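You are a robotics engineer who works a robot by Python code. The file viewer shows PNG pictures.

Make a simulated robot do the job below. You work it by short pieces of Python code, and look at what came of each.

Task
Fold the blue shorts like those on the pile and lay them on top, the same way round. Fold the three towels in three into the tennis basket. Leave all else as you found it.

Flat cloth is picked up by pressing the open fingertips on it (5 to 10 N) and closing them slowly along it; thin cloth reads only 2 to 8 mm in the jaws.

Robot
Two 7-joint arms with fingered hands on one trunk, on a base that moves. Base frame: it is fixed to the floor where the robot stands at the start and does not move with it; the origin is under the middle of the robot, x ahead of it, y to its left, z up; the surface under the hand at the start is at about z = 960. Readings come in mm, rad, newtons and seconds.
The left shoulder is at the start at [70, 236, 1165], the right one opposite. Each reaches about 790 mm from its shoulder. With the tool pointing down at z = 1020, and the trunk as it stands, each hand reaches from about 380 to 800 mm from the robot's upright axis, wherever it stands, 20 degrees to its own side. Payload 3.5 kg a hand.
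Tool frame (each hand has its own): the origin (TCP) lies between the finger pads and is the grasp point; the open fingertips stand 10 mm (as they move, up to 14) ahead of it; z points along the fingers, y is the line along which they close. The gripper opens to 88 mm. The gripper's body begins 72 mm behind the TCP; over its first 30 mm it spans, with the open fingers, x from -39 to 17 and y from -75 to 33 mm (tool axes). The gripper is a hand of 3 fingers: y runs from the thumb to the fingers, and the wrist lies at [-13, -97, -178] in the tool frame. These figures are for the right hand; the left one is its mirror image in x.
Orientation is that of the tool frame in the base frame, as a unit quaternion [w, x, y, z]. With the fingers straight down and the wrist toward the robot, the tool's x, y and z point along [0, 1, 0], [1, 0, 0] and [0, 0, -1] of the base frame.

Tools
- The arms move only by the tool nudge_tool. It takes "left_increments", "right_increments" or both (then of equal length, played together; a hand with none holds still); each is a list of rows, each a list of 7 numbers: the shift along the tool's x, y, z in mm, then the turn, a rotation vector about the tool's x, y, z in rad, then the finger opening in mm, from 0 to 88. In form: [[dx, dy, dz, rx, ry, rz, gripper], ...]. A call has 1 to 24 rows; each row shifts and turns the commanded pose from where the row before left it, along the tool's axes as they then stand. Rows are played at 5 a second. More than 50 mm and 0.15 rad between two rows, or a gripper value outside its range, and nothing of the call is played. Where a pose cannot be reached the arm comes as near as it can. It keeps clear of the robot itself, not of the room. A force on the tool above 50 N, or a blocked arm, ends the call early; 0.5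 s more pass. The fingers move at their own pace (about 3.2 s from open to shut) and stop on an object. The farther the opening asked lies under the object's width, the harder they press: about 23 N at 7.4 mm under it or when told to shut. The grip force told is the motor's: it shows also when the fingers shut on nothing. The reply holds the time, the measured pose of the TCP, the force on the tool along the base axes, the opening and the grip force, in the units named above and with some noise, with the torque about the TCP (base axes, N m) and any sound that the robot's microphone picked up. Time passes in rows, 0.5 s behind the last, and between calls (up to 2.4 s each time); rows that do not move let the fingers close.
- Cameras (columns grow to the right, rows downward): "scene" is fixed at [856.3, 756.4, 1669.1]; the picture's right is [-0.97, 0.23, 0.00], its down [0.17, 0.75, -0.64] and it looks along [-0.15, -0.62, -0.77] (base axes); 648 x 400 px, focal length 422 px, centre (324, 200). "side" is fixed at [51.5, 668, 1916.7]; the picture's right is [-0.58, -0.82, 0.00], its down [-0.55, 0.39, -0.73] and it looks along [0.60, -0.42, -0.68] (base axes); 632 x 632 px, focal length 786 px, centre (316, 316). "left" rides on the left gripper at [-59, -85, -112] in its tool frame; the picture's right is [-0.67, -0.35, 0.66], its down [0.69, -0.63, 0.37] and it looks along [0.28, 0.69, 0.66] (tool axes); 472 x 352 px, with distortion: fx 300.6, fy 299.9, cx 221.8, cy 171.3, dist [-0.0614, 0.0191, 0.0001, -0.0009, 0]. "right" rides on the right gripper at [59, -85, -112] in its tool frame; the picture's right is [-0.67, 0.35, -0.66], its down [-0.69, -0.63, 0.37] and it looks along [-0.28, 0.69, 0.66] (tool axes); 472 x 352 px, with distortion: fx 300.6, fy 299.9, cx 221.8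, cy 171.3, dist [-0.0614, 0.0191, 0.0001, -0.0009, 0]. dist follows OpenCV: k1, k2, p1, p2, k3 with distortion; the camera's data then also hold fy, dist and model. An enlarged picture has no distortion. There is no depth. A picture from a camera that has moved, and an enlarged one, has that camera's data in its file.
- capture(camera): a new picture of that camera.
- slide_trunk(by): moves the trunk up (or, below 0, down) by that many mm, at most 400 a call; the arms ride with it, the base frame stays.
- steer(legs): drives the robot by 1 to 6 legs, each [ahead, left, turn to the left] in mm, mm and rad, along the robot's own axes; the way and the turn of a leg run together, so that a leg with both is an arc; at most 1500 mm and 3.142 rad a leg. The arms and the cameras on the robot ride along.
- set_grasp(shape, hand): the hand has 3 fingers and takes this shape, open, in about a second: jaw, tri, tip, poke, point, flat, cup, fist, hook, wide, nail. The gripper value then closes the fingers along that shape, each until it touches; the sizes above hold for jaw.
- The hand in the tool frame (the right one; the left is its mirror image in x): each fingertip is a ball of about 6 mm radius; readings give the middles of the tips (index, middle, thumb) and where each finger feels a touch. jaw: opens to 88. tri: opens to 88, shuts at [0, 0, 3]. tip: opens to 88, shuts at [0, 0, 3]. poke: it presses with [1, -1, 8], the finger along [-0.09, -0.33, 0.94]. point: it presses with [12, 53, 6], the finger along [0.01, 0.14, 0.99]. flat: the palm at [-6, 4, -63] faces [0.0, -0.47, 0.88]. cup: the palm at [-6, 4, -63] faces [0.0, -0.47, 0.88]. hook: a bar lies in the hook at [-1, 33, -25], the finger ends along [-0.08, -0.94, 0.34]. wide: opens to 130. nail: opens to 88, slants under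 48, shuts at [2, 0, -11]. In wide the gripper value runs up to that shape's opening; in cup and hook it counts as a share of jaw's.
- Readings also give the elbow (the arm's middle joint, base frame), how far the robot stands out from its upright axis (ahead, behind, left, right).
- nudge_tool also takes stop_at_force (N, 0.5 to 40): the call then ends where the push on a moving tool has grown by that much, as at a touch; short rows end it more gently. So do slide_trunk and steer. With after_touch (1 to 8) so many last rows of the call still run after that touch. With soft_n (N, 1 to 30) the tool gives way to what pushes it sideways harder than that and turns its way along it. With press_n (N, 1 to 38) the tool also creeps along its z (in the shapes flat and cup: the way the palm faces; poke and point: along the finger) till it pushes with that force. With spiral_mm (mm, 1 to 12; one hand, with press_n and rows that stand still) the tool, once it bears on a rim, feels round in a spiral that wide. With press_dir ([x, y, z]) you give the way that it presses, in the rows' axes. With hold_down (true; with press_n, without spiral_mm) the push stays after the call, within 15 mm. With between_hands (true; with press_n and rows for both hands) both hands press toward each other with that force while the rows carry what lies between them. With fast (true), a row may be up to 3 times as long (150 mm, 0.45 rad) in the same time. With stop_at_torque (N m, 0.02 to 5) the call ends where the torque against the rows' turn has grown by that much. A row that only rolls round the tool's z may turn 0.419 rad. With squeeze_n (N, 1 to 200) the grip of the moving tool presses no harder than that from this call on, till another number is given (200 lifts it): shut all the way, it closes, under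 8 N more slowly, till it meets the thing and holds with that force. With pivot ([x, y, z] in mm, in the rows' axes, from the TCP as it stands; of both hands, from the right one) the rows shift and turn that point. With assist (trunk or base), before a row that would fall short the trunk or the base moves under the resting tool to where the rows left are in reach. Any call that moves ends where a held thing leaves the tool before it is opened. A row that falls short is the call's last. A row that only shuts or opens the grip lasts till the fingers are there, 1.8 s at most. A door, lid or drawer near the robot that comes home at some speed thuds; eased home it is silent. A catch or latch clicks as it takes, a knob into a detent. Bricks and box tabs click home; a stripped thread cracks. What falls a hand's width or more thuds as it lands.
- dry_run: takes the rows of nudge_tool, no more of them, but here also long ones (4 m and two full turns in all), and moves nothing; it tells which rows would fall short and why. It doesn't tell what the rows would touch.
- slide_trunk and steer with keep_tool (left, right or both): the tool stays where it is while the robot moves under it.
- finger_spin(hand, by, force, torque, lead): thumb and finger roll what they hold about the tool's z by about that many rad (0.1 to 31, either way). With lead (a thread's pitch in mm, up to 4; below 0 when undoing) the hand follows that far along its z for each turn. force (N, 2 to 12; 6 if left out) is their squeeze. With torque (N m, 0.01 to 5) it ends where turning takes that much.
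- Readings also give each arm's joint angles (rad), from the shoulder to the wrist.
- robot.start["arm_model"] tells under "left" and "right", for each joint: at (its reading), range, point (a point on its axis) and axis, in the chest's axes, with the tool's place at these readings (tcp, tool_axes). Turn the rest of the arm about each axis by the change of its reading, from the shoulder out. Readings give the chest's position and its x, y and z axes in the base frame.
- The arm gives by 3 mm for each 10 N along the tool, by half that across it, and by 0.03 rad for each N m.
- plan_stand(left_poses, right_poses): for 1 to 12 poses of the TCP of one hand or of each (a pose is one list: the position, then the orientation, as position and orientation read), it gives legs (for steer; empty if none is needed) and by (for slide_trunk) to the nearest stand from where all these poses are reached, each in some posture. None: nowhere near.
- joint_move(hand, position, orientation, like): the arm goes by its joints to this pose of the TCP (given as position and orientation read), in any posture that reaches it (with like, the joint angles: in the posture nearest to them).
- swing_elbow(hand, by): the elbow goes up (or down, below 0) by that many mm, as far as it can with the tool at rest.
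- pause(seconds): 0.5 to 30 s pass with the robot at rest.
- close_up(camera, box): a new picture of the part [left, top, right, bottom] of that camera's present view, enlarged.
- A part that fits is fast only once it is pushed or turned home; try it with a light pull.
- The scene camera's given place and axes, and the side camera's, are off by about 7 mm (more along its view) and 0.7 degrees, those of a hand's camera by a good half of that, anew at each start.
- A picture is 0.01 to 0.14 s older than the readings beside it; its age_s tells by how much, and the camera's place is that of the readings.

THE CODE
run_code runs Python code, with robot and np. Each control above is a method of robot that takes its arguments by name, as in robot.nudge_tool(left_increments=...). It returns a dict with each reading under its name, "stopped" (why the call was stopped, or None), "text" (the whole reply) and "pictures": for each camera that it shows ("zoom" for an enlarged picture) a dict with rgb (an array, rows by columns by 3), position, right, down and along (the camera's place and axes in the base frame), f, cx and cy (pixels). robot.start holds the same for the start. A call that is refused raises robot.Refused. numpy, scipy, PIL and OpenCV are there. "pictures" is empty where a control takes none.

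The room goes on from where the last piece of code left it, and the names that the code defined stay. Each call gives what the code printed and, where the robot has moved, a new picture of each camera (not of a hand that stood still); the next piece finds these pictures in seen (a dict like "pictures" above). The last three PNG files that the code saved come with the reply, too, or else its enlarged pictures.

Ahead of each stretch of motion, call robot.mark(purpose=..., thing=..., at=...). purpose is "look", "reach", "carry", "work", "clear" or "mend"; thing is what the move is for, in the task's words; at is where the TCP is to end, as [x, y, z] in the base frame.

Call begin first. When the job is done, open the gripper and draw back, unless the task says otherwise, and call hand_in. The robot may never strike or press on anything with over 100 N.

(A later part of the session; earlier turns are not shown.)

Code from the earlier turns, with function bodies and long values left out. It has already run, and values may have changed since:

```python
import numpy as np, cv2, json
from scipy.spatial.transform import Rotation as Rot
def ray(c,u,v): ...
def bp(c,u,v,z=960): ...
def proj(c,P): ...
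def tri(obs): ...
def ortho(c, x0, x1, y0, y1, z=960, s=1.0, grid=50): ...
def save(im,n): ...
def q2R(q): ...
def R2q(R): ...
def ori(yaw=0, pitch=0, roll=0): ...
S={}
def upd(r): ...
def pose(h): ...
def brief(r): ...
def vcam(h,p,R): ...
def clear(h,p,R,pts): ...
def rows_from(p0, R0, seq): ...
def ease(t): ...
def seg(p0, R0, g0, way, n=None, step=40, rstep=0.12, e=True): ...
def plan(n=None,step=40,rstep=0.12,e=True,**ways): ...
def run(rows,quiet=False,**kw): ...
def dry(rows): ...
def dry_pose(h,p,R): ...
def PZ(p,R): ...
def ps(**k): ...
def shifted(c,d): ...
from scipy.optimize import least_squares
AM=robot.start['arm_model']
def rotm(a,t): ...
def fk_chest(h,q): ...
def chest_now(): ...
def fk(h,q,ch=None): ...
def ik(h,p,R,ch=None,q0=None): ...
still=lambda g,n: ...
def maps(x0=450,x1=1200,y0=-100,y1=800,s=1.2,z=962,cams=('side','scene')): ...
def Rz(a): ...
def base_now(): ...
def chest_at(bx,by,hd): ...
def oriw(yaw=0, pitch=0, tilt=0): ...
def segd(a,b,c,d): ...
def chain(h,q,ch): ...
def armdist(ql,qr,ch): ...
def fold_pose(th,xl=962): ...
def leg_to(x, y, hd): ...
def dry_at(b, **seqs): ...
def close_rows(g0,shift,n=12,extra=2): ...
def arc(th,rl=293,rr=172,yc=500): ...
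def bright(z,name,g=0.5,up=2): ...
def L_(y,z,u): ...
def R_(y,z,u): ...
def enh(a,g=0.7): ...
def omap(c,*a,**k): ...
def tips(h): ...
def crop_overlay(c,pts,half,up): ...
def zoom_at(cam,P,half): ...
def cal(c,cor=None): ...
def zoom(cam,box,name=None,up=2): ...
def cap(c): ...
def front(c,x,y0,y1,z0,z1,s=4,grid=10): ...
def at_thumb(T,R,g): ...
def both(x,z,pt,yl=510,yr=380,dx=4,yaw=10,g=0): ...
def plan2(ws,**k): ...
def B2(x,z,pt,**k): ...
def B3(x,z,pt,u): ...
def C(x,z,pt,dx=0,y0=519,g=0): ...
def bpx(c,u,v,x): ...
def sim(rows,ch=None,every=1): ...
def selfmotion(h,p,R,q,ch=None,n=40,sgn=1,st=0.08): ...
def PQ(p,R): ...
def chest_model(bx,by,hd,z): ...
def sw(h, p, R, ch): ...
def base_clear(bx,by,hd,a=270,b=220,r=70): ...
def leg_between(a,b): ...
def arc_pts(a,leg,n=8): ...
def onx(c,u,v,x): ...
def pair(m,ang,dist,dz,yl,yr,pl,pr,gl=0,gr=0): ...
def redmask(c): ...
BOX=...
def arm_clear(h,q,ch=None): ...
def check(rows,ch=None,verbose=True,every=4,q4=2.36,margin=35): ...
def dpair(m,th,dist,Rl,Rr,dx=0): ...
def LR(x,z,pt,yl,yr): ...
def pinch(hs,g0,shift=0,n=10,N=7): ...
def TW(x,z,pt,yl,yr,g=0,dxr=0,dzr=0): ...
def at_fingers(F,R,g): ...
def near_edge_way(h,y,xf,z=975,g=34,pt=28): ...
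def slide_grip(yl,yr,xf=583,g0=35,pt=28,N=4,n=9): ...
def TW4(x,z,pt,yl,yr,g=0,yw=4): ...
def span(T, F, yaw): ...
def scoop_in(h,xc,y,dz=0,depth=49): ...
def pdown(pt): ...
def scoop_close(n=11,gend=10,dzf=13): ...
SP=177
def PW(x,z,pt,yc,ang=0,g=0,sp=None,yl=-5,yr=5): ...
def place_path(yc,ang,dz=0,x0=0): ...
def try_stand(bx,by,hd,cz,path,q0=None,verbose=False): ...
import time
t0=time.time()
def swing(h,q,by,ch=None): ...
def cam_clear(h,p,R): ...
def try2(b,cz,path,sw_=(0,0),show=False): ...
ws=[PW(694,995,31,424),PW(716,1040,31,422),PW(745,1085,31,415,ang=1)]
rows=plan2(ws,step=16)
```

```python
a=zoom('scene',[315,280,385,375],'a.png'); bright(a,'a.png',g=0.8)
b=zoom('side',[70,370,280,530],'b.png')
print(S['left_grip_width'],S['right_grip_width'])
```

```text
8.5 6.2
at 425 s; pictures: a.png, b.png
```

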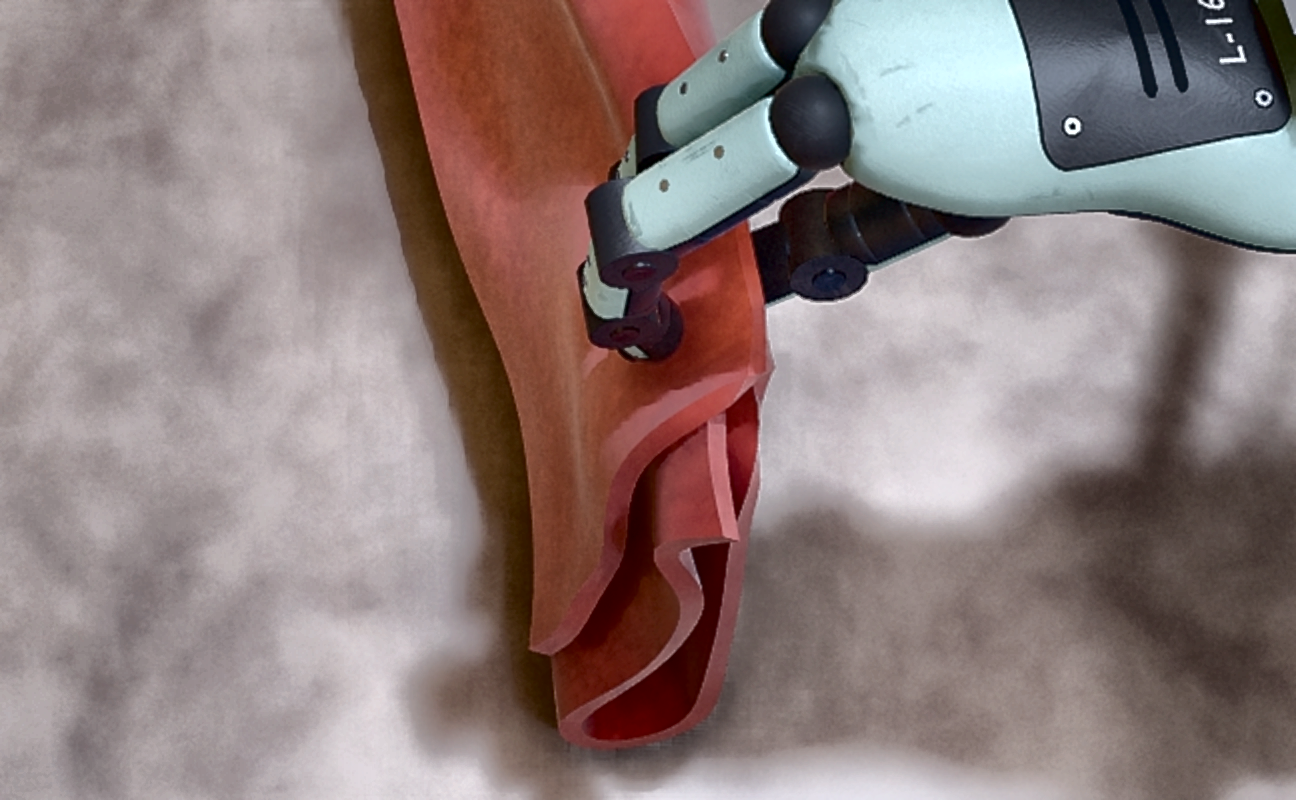

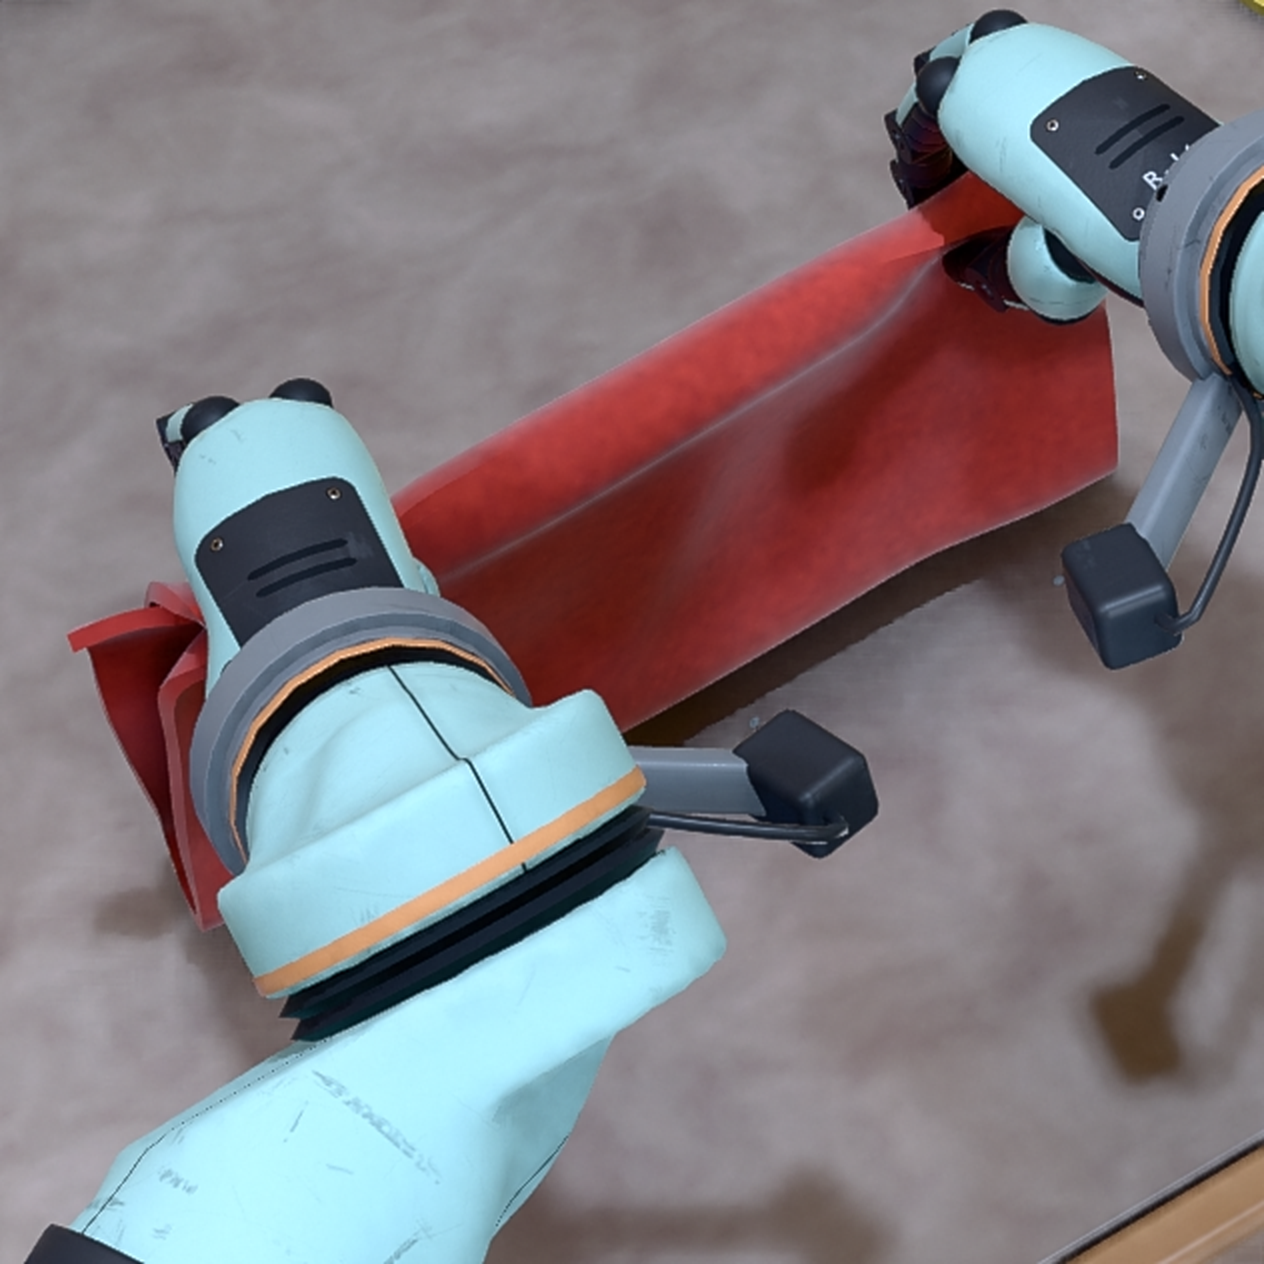

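```python
print('flap corner',tri([(a,737/2,540/2),(b,72/2,642/2)]))
print('bottom',tri([(a,620/2,748/2),(b,205/2,928/2)]))
for n,(u,v) in {'crease':(768,372),'topflap':(535,652),'flapedge in':(716,415),'S':(660,548),'S2':(698,600),'loopfront':(562,725),'loopback':(715,700)}.items():
    o,d=ray(a,u/2,v/2); print(n,[ (o+d*(y-o[1])/d[1]).round() for y in (515,535,548)])
cr=cap('right'); z=zoom('right',[150,180,330,352],'c.png'); bright(z,'c.png',g=0.6)
z=zoom('scene',[300,190,360,260],'a.png'); bright(z,'a.png',g=0.8)
```

```text
flap corner (array([ 753.66433331,  549.18177318, 1092.45715337]), [0.10744304736817252, 0.10744304736832377])
bottom (array([765.04963446, 537.9395096 , 961.7630319 ]), [0.689022259840685, 0.6890222598405709])
crease [array([ 737.,  515., 1075.]), array([ 747.,  535., 1124.]), array([ 753.,  548., 1157.])]
topflap [array([777., 515., 961.]), array([ 783.,  535., 1020.]), array([ 787.,  548., 1058.])]
flapedge in [array([ 746.,  515., 1060.]), array([ 754.,  535., 1111.]), array([ 760.,  548., 1145.])]
S [array([ 753.,  515., 1002.]), array([ 761.,  535., 1058.]), array([ 767.,  548., 1094.])]
S2 [array([743., 515., 969.]), array([ 753.,  535., 1027.]), array([ 758.,  548., 1065.])]
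loopfront [array([770., 515., 913.]), array([777., 535., 976.]), array([ 781.,  548., 1017.])]
loopback [array([736., 515., 906.]), array([746., 535., 970.]), array([ 752.,  548., 1011.])]
at 425 s; pictures: c.png, a.png
```

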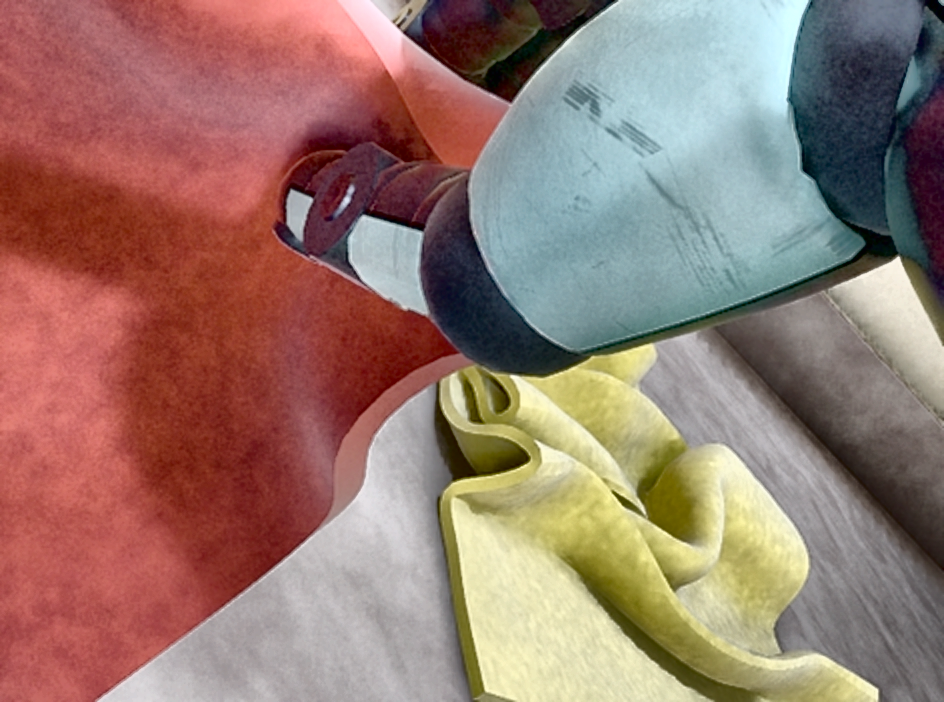

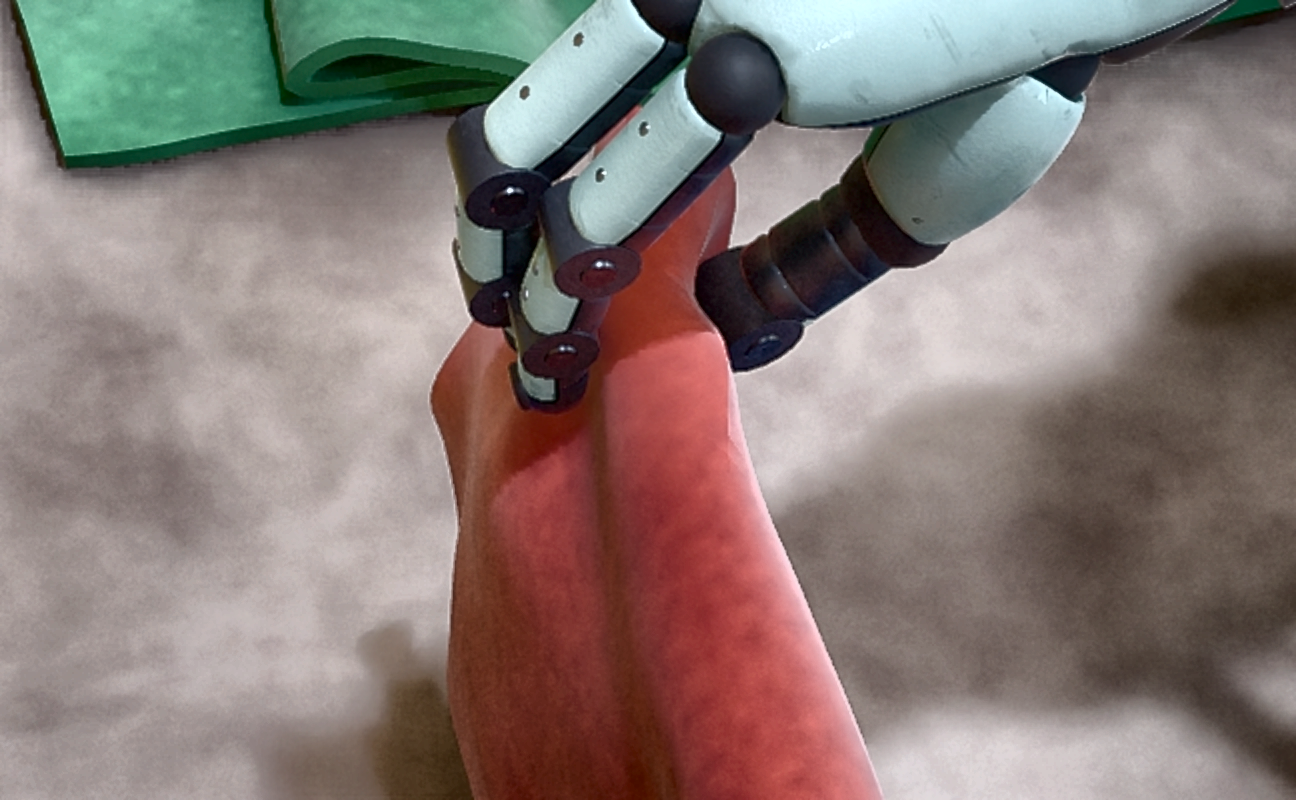

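```python
STAND=(105,10,-15)
def to_now(w,b=STAND):
    bn,t=base_now(); D=Rz(t-b[2])
    return tuple((bn+D@(np.array(p)-[b[0],b[1],0]),D@R,g) for p,R,g in w)
def place_path(yc=-252,ang=-3,dz=0):
    return [PW(790,1218,33,yc,ang),PW(826,1130+dz*0.6,35,yc,ang),PW(828,1086+dz,35,yc,ang),PW(811,1052+dz,27,yc,ang),PW(775,1012+dz,14,yc,ang),PW(738,988+dz,2,yc,ang)]
try2(STAND,1257,place_path(),(0,-75))
w=to_now(place_path()[0]); print(w[0][0],w[1][0])
mid=PW(785,1160,32,385,ang=5)
rows=plan2([mid,w],step=22)
if check(rows,margin=25):
    run(rows)
    a=zoom('scene',[240,160,440,380],'a.png'); bright(a,'a.png',g=0.8)
```

```text
(105, 10, -15) 1257 (23, 407, -257)
  left sw 576 err 0 cam 12 b_near:40 b_left:40 elbow [ 488.  116. 1233.]->[ 488.  116. 1233.]->[ 457.   82. 1174.] q [ 1.29  0.04 -0.72  0.63  0.71 -1.35  1.29]
  right sw 579 err 0 cam 12 wall:51 b_near:38 b_right:65 elbow [ 337. -393. 1225.]->[ 365. -299. 1174.]->[ 351. -294. 1139.] q [ 1.11  0.14  0.23  0.71  0.56 -1.29  0.08]
[ 829.44188663  445.1734254  1218.        ] [ 864.5091235   271.68195904 1219.        ]
left clear 115 pile q4 1.64 err 0.0 elbow end [ 463.  640. 1234.] min z 1127 q [ 1.45  0.23 -0.74  1.01  0.5  -1.46  1.46]
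right clear 133 dryer q4 1.69 err 0.0 elbow end [ 442.  106. 1224.] min z 1108 q [ 1.28  0.63 -0.59  1.06  1.04 -0.88  0.5 ]
rows 11 ok True
t 428.2 stopped: None
  left [829.2, 444.9, 1217.9] y [0.84 0.09 0.54] z [ 0.54  0.06 -0.84] F [-0.3, 0.5, -2.1] w 8.5 gf 23.1 elbow [462.0, 642.0, 1231.0]
  right [863.5, 272.1, 1220.2] y [0.8  0.24 0.54] z [ 0.52  0.15 -0.84] F [-1.6, 0.1, 2.5] w 6.2 gf 23.4 elbow [441.0, 104.0, 1227.0]
  base [118.3, 441.5, -0.01] chest [107.2, 442.4, 1257.5] trunk [-333.0, 122.0]
   left joints allow a turn about the tool's z of : [1.396, -0.698]
   right joints allow a turn about the tool's z of : [1.571, -0.698]
   stops so far : 3
at 429 s; pictures: scene, right, left, side, a.png
```

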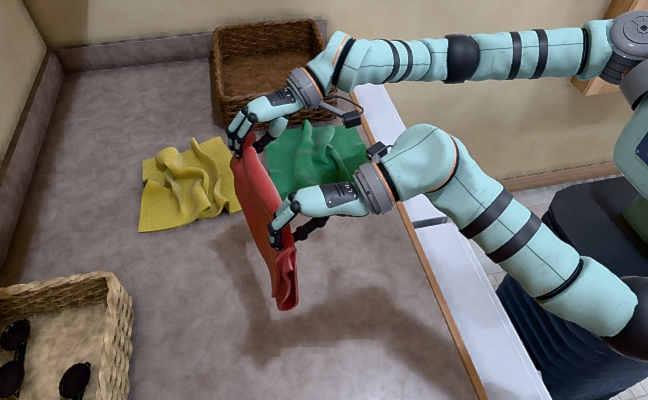

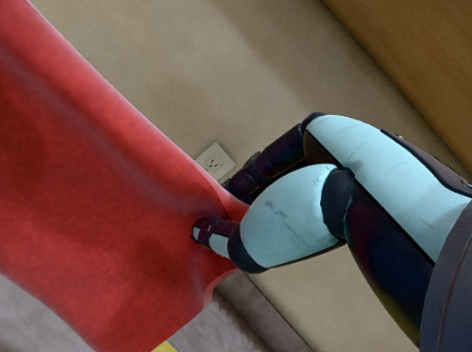

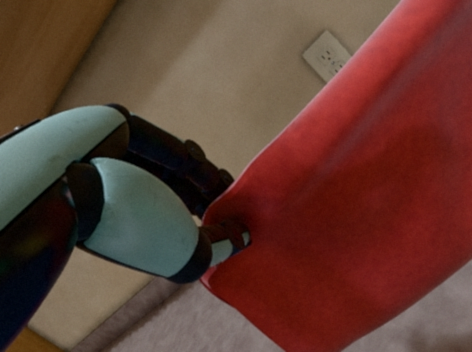

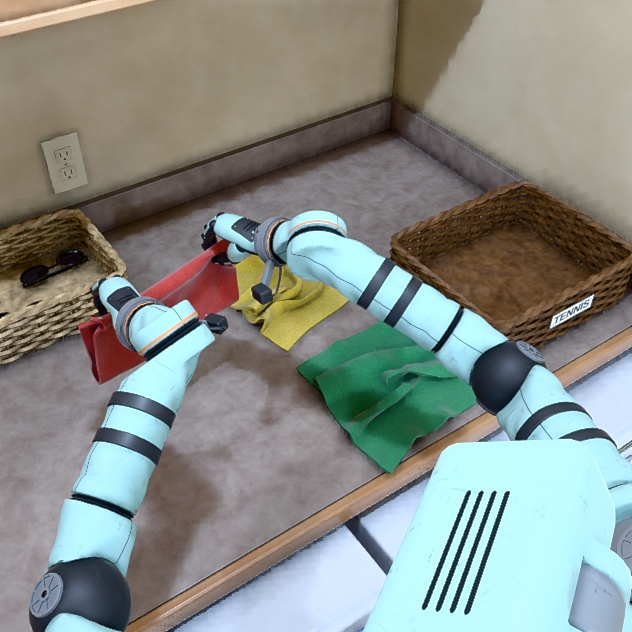

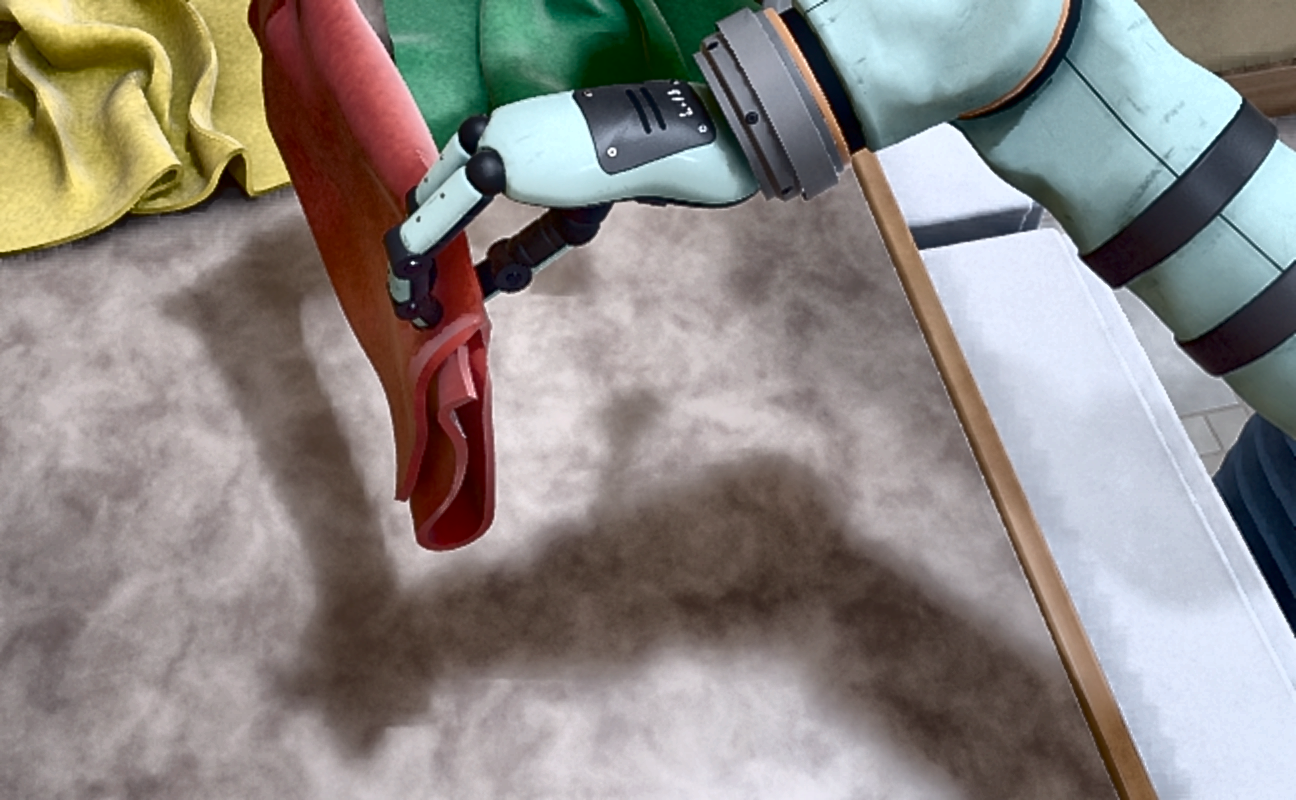

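```python
sc=cap('scene'); z=zoom('scene',[520,0,648,130],'a.png')
o,d=ray(sc,586,95)
for y in(-470,-400,-300,-200,-150): print(y,(o+d*(y-o[1])/d[1]).round())
print({k:S[k] for k in S if 'out' in k or 'stand' in k})
print([k for k in S])
```

```text
-470 [-590. -470.  565.]
-400 [-507. -400.  628.]
-300 [-390. -300.  718.]
-200 [-272. -200.  809.]
-150 [-213. -150.  854.]
{'stands out': [770.0, 260.0, 300.0, 410.0], "left joints allow a turn about the tool's z of": [1.396, -0.698], "right joints allow a turn about the tool's z of": [1.571, -0.698], 'right hand out of reach, approached as far as the arm can': 'row 5 (row 5: the arm is stretched; short by 2.0 mm and 0.0 rad)'}
['stopped', 't', 'left_position', 'left_orientation', 'left_wrist_force', 'left_moment', 'left_grip_width', 'left_grip_force', 'left_shape', 'left_fingertips', 'left_joint angles', 'left_elbow', 'right_position', 'right_orientation', 'right_wrist_force', 'right_moment', 'right_grip_width', 'right_grip_force', 'right_shape', 'right_fingertips', 'right_joint angles', 'right_elbow', 'trunk travel left (down, up)', 'robot x, y, heading', 'stands out', 'chest position', 'chest axes', 'arm_model', "left joints allow a turn about the tool's z of", "right joints allow a turn about the tool's z of", 'left_mean force', 'right_mean force', 'stops so far', 'stopped in leg 1', 'the left forearm leant on something, up to 28 N', 'stopped in row 9 (left hand)', 'stopped in row 5 (right hand)', 'the right forearm leant on something, up to 78 N', 'stopped in row 13 (right hand)', 'the right forearm leant on something, up to 6 N', 'left_touch', 'right_touch', 'stopped in row 3 (right hand)', 'right_still pressing with', 'right hand out of reach, approached as far as the arm can']
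at 429 s; pictures: a.png
```

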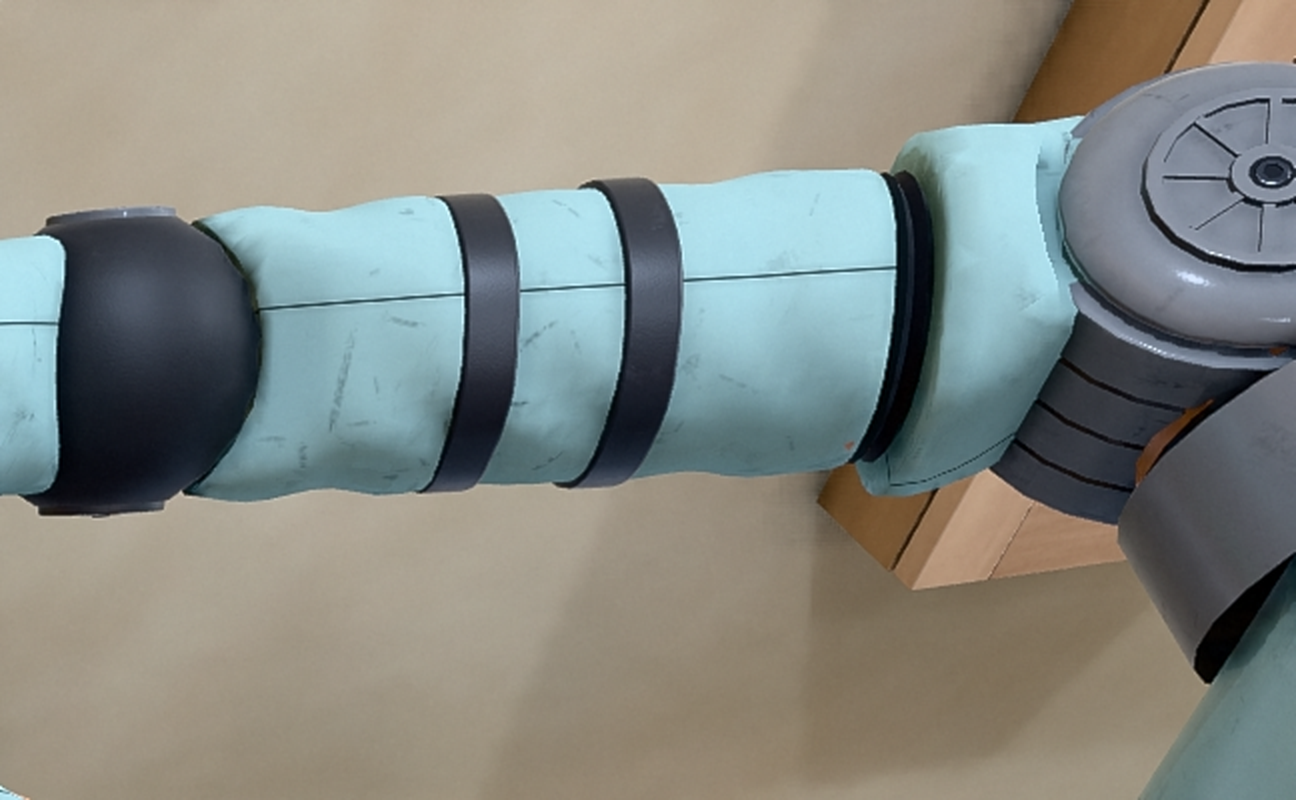

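```python
bn,t=base_now(); leg=leg_to(*STAND); print(leg)
print([(round(p[0]),round(p[1]),round(p[2]),base_clear(*p)[0]) for p in arc_pts((bn[0],bn[1],t),leg)])
r=robot.swing_elbow(hand='right',by=-45); brief(r)
e=np.array(S['right_elbow']); D=Rz(STAND[2]-t); print('elbow at stand',np.array([STAND[0],STAND[1],0])+D@(e-bn))
```

```text
[45.402859162234414, -430.4596911472438, -0.2517993877991494]
[(118, 442, -1, 40), (123, 388, -2, 31), (125, 334, -4, 25), (126, 279, -6, 20), (125, 225, -8, 17), (123, 171, -10, 15), (119, 117, -11, 16), (113, 64, -13, 18), (105, 10, -15, 23)]
t 429.7 stopped: None
  left [829.3, 445.7, 1217.5] y [0.84 0.09 0.54] z [ 0.54  0.06 -0.84] F [0.6, 0.3, -0.8] w 8.5 gf 22.8 elbow [463.0, 642.0, 1230.0]
  right [863.8, 273.0, 1219.7] y [0.8  0.24 0.54] z [ 0.52  0.15 -0.84] F [-1.6, 0.2, 2.8] w 6.2 gf 23.0 elbow [445.0, 148.0, 1187.0]
  base [118.3, 441.5, -0.01] chest [107.4, 442.7, 1256.9] trunk [-333.0, 122.0]
   stops so far : 3
elbow at stand [ 348.27309036 -355.64100359 1187.        ]
at 430 s; pictures: scene, side
```

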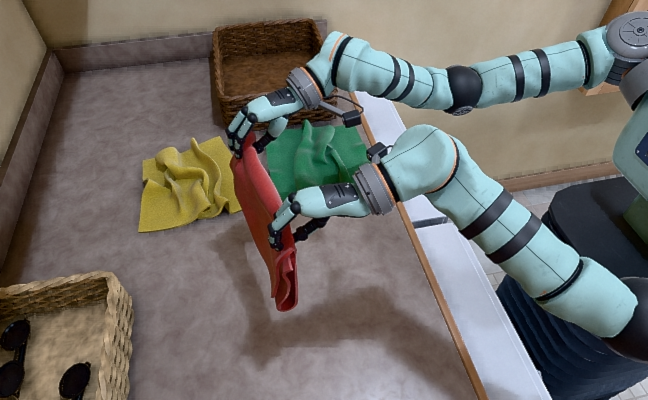

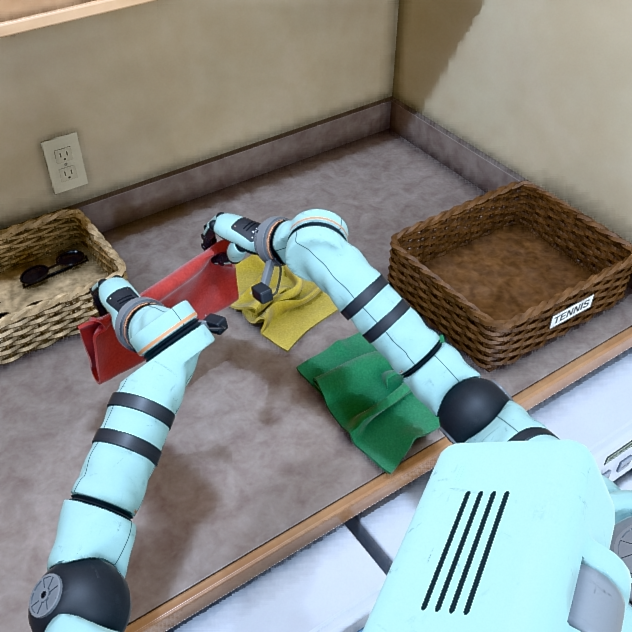

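```python
bn,t=base_now(); A=(bn[0],bn[1],t); M=(106,230,-5)
legs=[leg_between(A,M),leg_between(M,STAND)]
print([base_clear(*p)[0] for p in arc_pts(A,legs[0],4)+arc_pts(M,legs[1],4)])
robot.mark(purpose='carry',thing='red towel',at=[790,-252,1218])
r=robot.steer(legs=legs); brief(r); print(S['stands out'])
a=zoom('scene',[180,0,440,160],'a.png'); b=zoom('side',[375,100,632,380],'b.png')
```

```text
[40, 39, 39, 40, 42, 42, 33, 27, 23, 23]
t 433.6 stopped: None
  left [793.0, -164.9, 1217.3] y [ 0.83 -0.12  0.54] z [ 0.54 -0.07 -0.84] F [0.0, 2.1, 0.0] w 8.5 gf 23.1 elbow [488.0, 120.0, 1230.0]
  right [782.9, -341.3, 1219.2] y [0.84 0.03 0.54] z [ 0.54  0.02 -0.84] F [0.1, 0.6, 2.8] w 6.2 gf 23.2 elbow [347.0, -355.0, 1187.0]
  base [104.3, 14.4, -0.258] chest [93.3, 12.9, 1256.9] trunk [-332.0, 123.0]
   stops so far : 3
[770.0, 260.0, 300.0, 360.0]
at 434 s; pictures: scene, right, left, side, a.png, b.png
```

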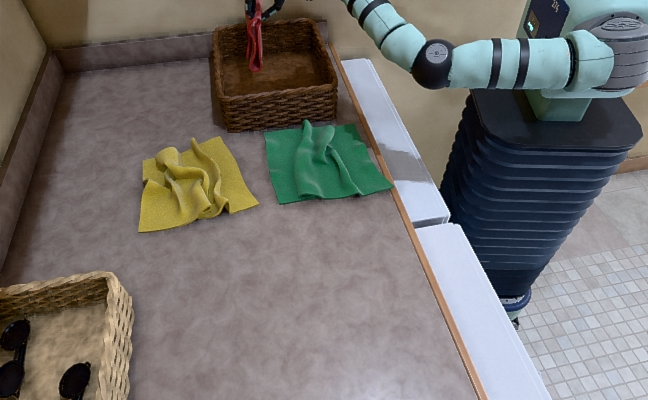

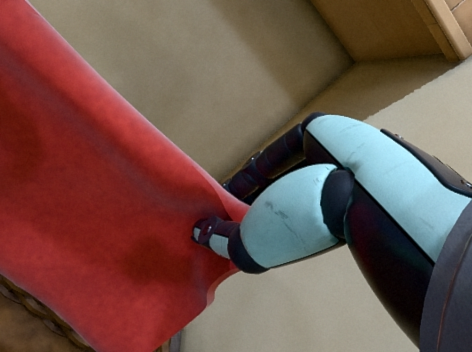

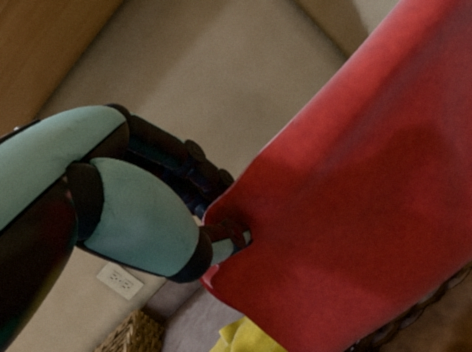

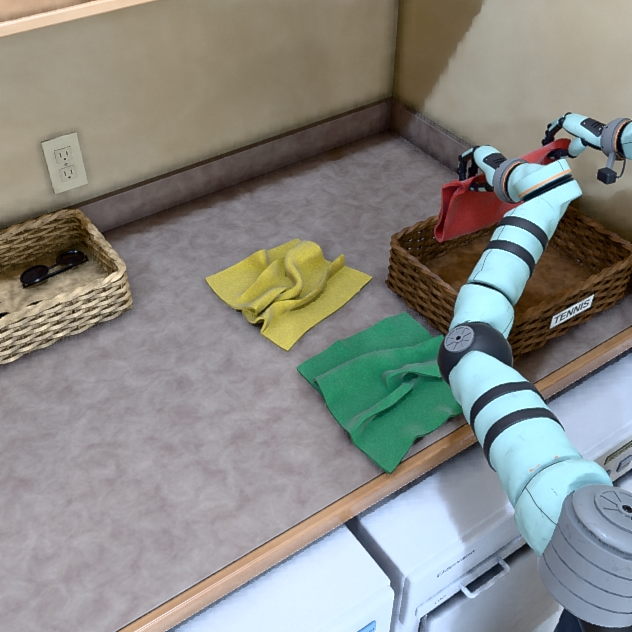

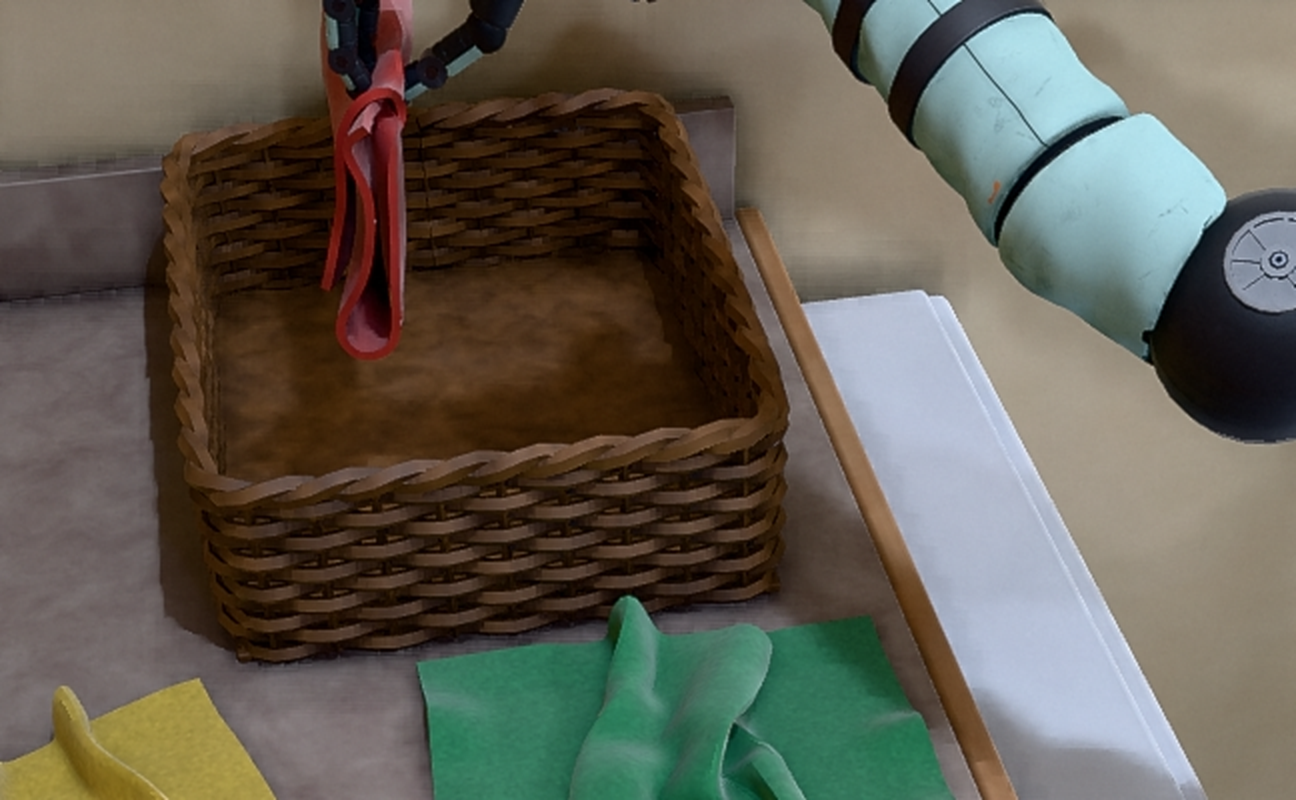

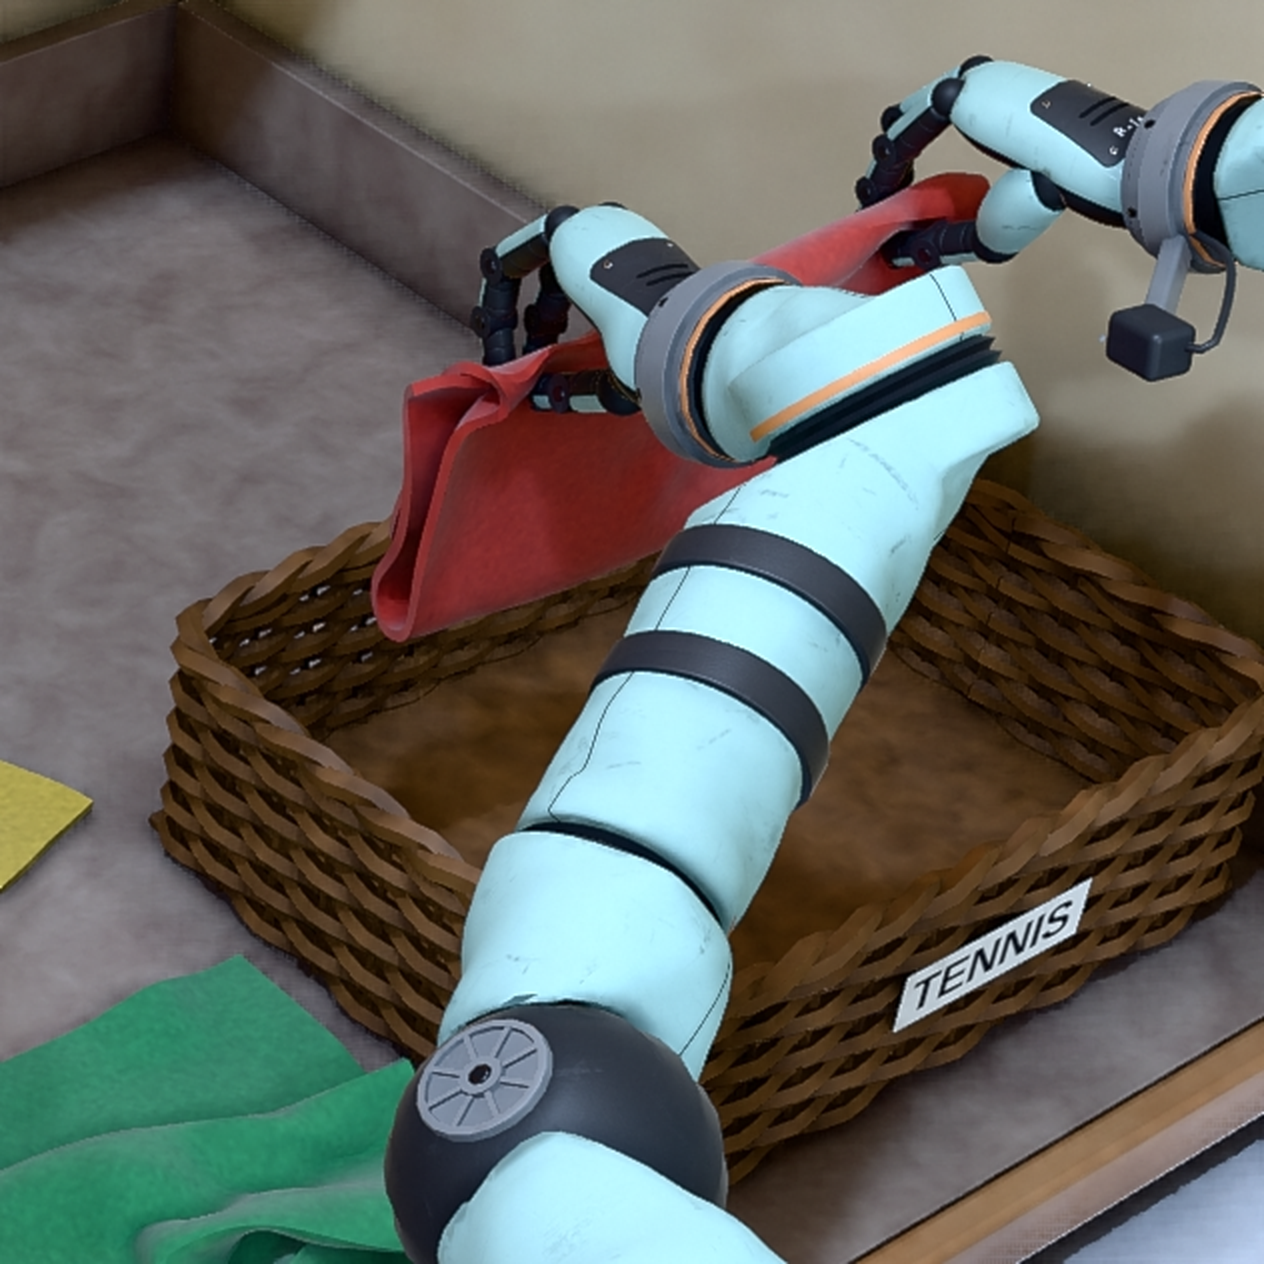

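```python
print('bottom',tri([(a,368/2,356/2),(b,395/2,638/2)]),'flap corner',tri([(a,354/2,137/2),(b,410/2,390/2)]))
for c,n in((a,'a.png'),(b,'b.png')):
    im=cv2.resize(c['rgb'],None,fx=2,fy=2,interpolation=cv2.INTER_CUBIC)
    for h in('left','right'):
        for p in proj(c,tips(h)): cv2.circle(im,(int(p[0]*2+.5),int(p[1]*2+.5)),5,(255,255,0),1)
    save(im,n)
path=place_path(yc=-256,ang=-2)
rows=plan2(path[1:],step=20)
check(rows,margin=-100)
try2((104.3,14.4,np.degrees(-0.258)),1257,path)
```

```text
bottom (array([ 818.56489289, -140.33932573, 1096.65995832]), [1.890256253501391, 1.8902562535012617]) flap corner (array([ 812.22016133, -124.00394418, 1216.43345879]), [0.28682484573102923, 0.28682484573119477])
left clear 15 b_left q4 1.00 err 0.0 elbow end [ 456.   81. 1172.] min z 1172 q [ 1.29  0.03 -0.7   0.66  0.7  -1.39  1.33]
right clear 16 b_near q4 1.02 err 0.0 elbow end [ 344. -336. 1150.] min z 1150 q [ 1.11  0.33 -0.28  0.73  0.96 -1.22  0.23]
rows 18 ok True
(104.3, 14.4, np.float64(-14.78231111437524)) 1257 (24, 406, -252)
  left sw 583 err 0 cam 12 b_near:41 b_left:41 elbow [ 482.  108. 1237.]->[ 482.  108. 1237.]->[ 449.   71. 1184.] q [ 1.33 -0.02 -0.7   0.53  0.68 -1.3   1.28]
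  right sw 584 err 0 cam 12 wall:43 b_near:40 b_right:61 elbow [ 350. -354. 1194.]->[ 350. -354. 1194.]->[ 347. -329. 1157.] q [ 1.13  0.33 -0.26  0.66  0.96 -1.18  0.18]
at 434 s; pictures: scene, side, a.png, b.png
```

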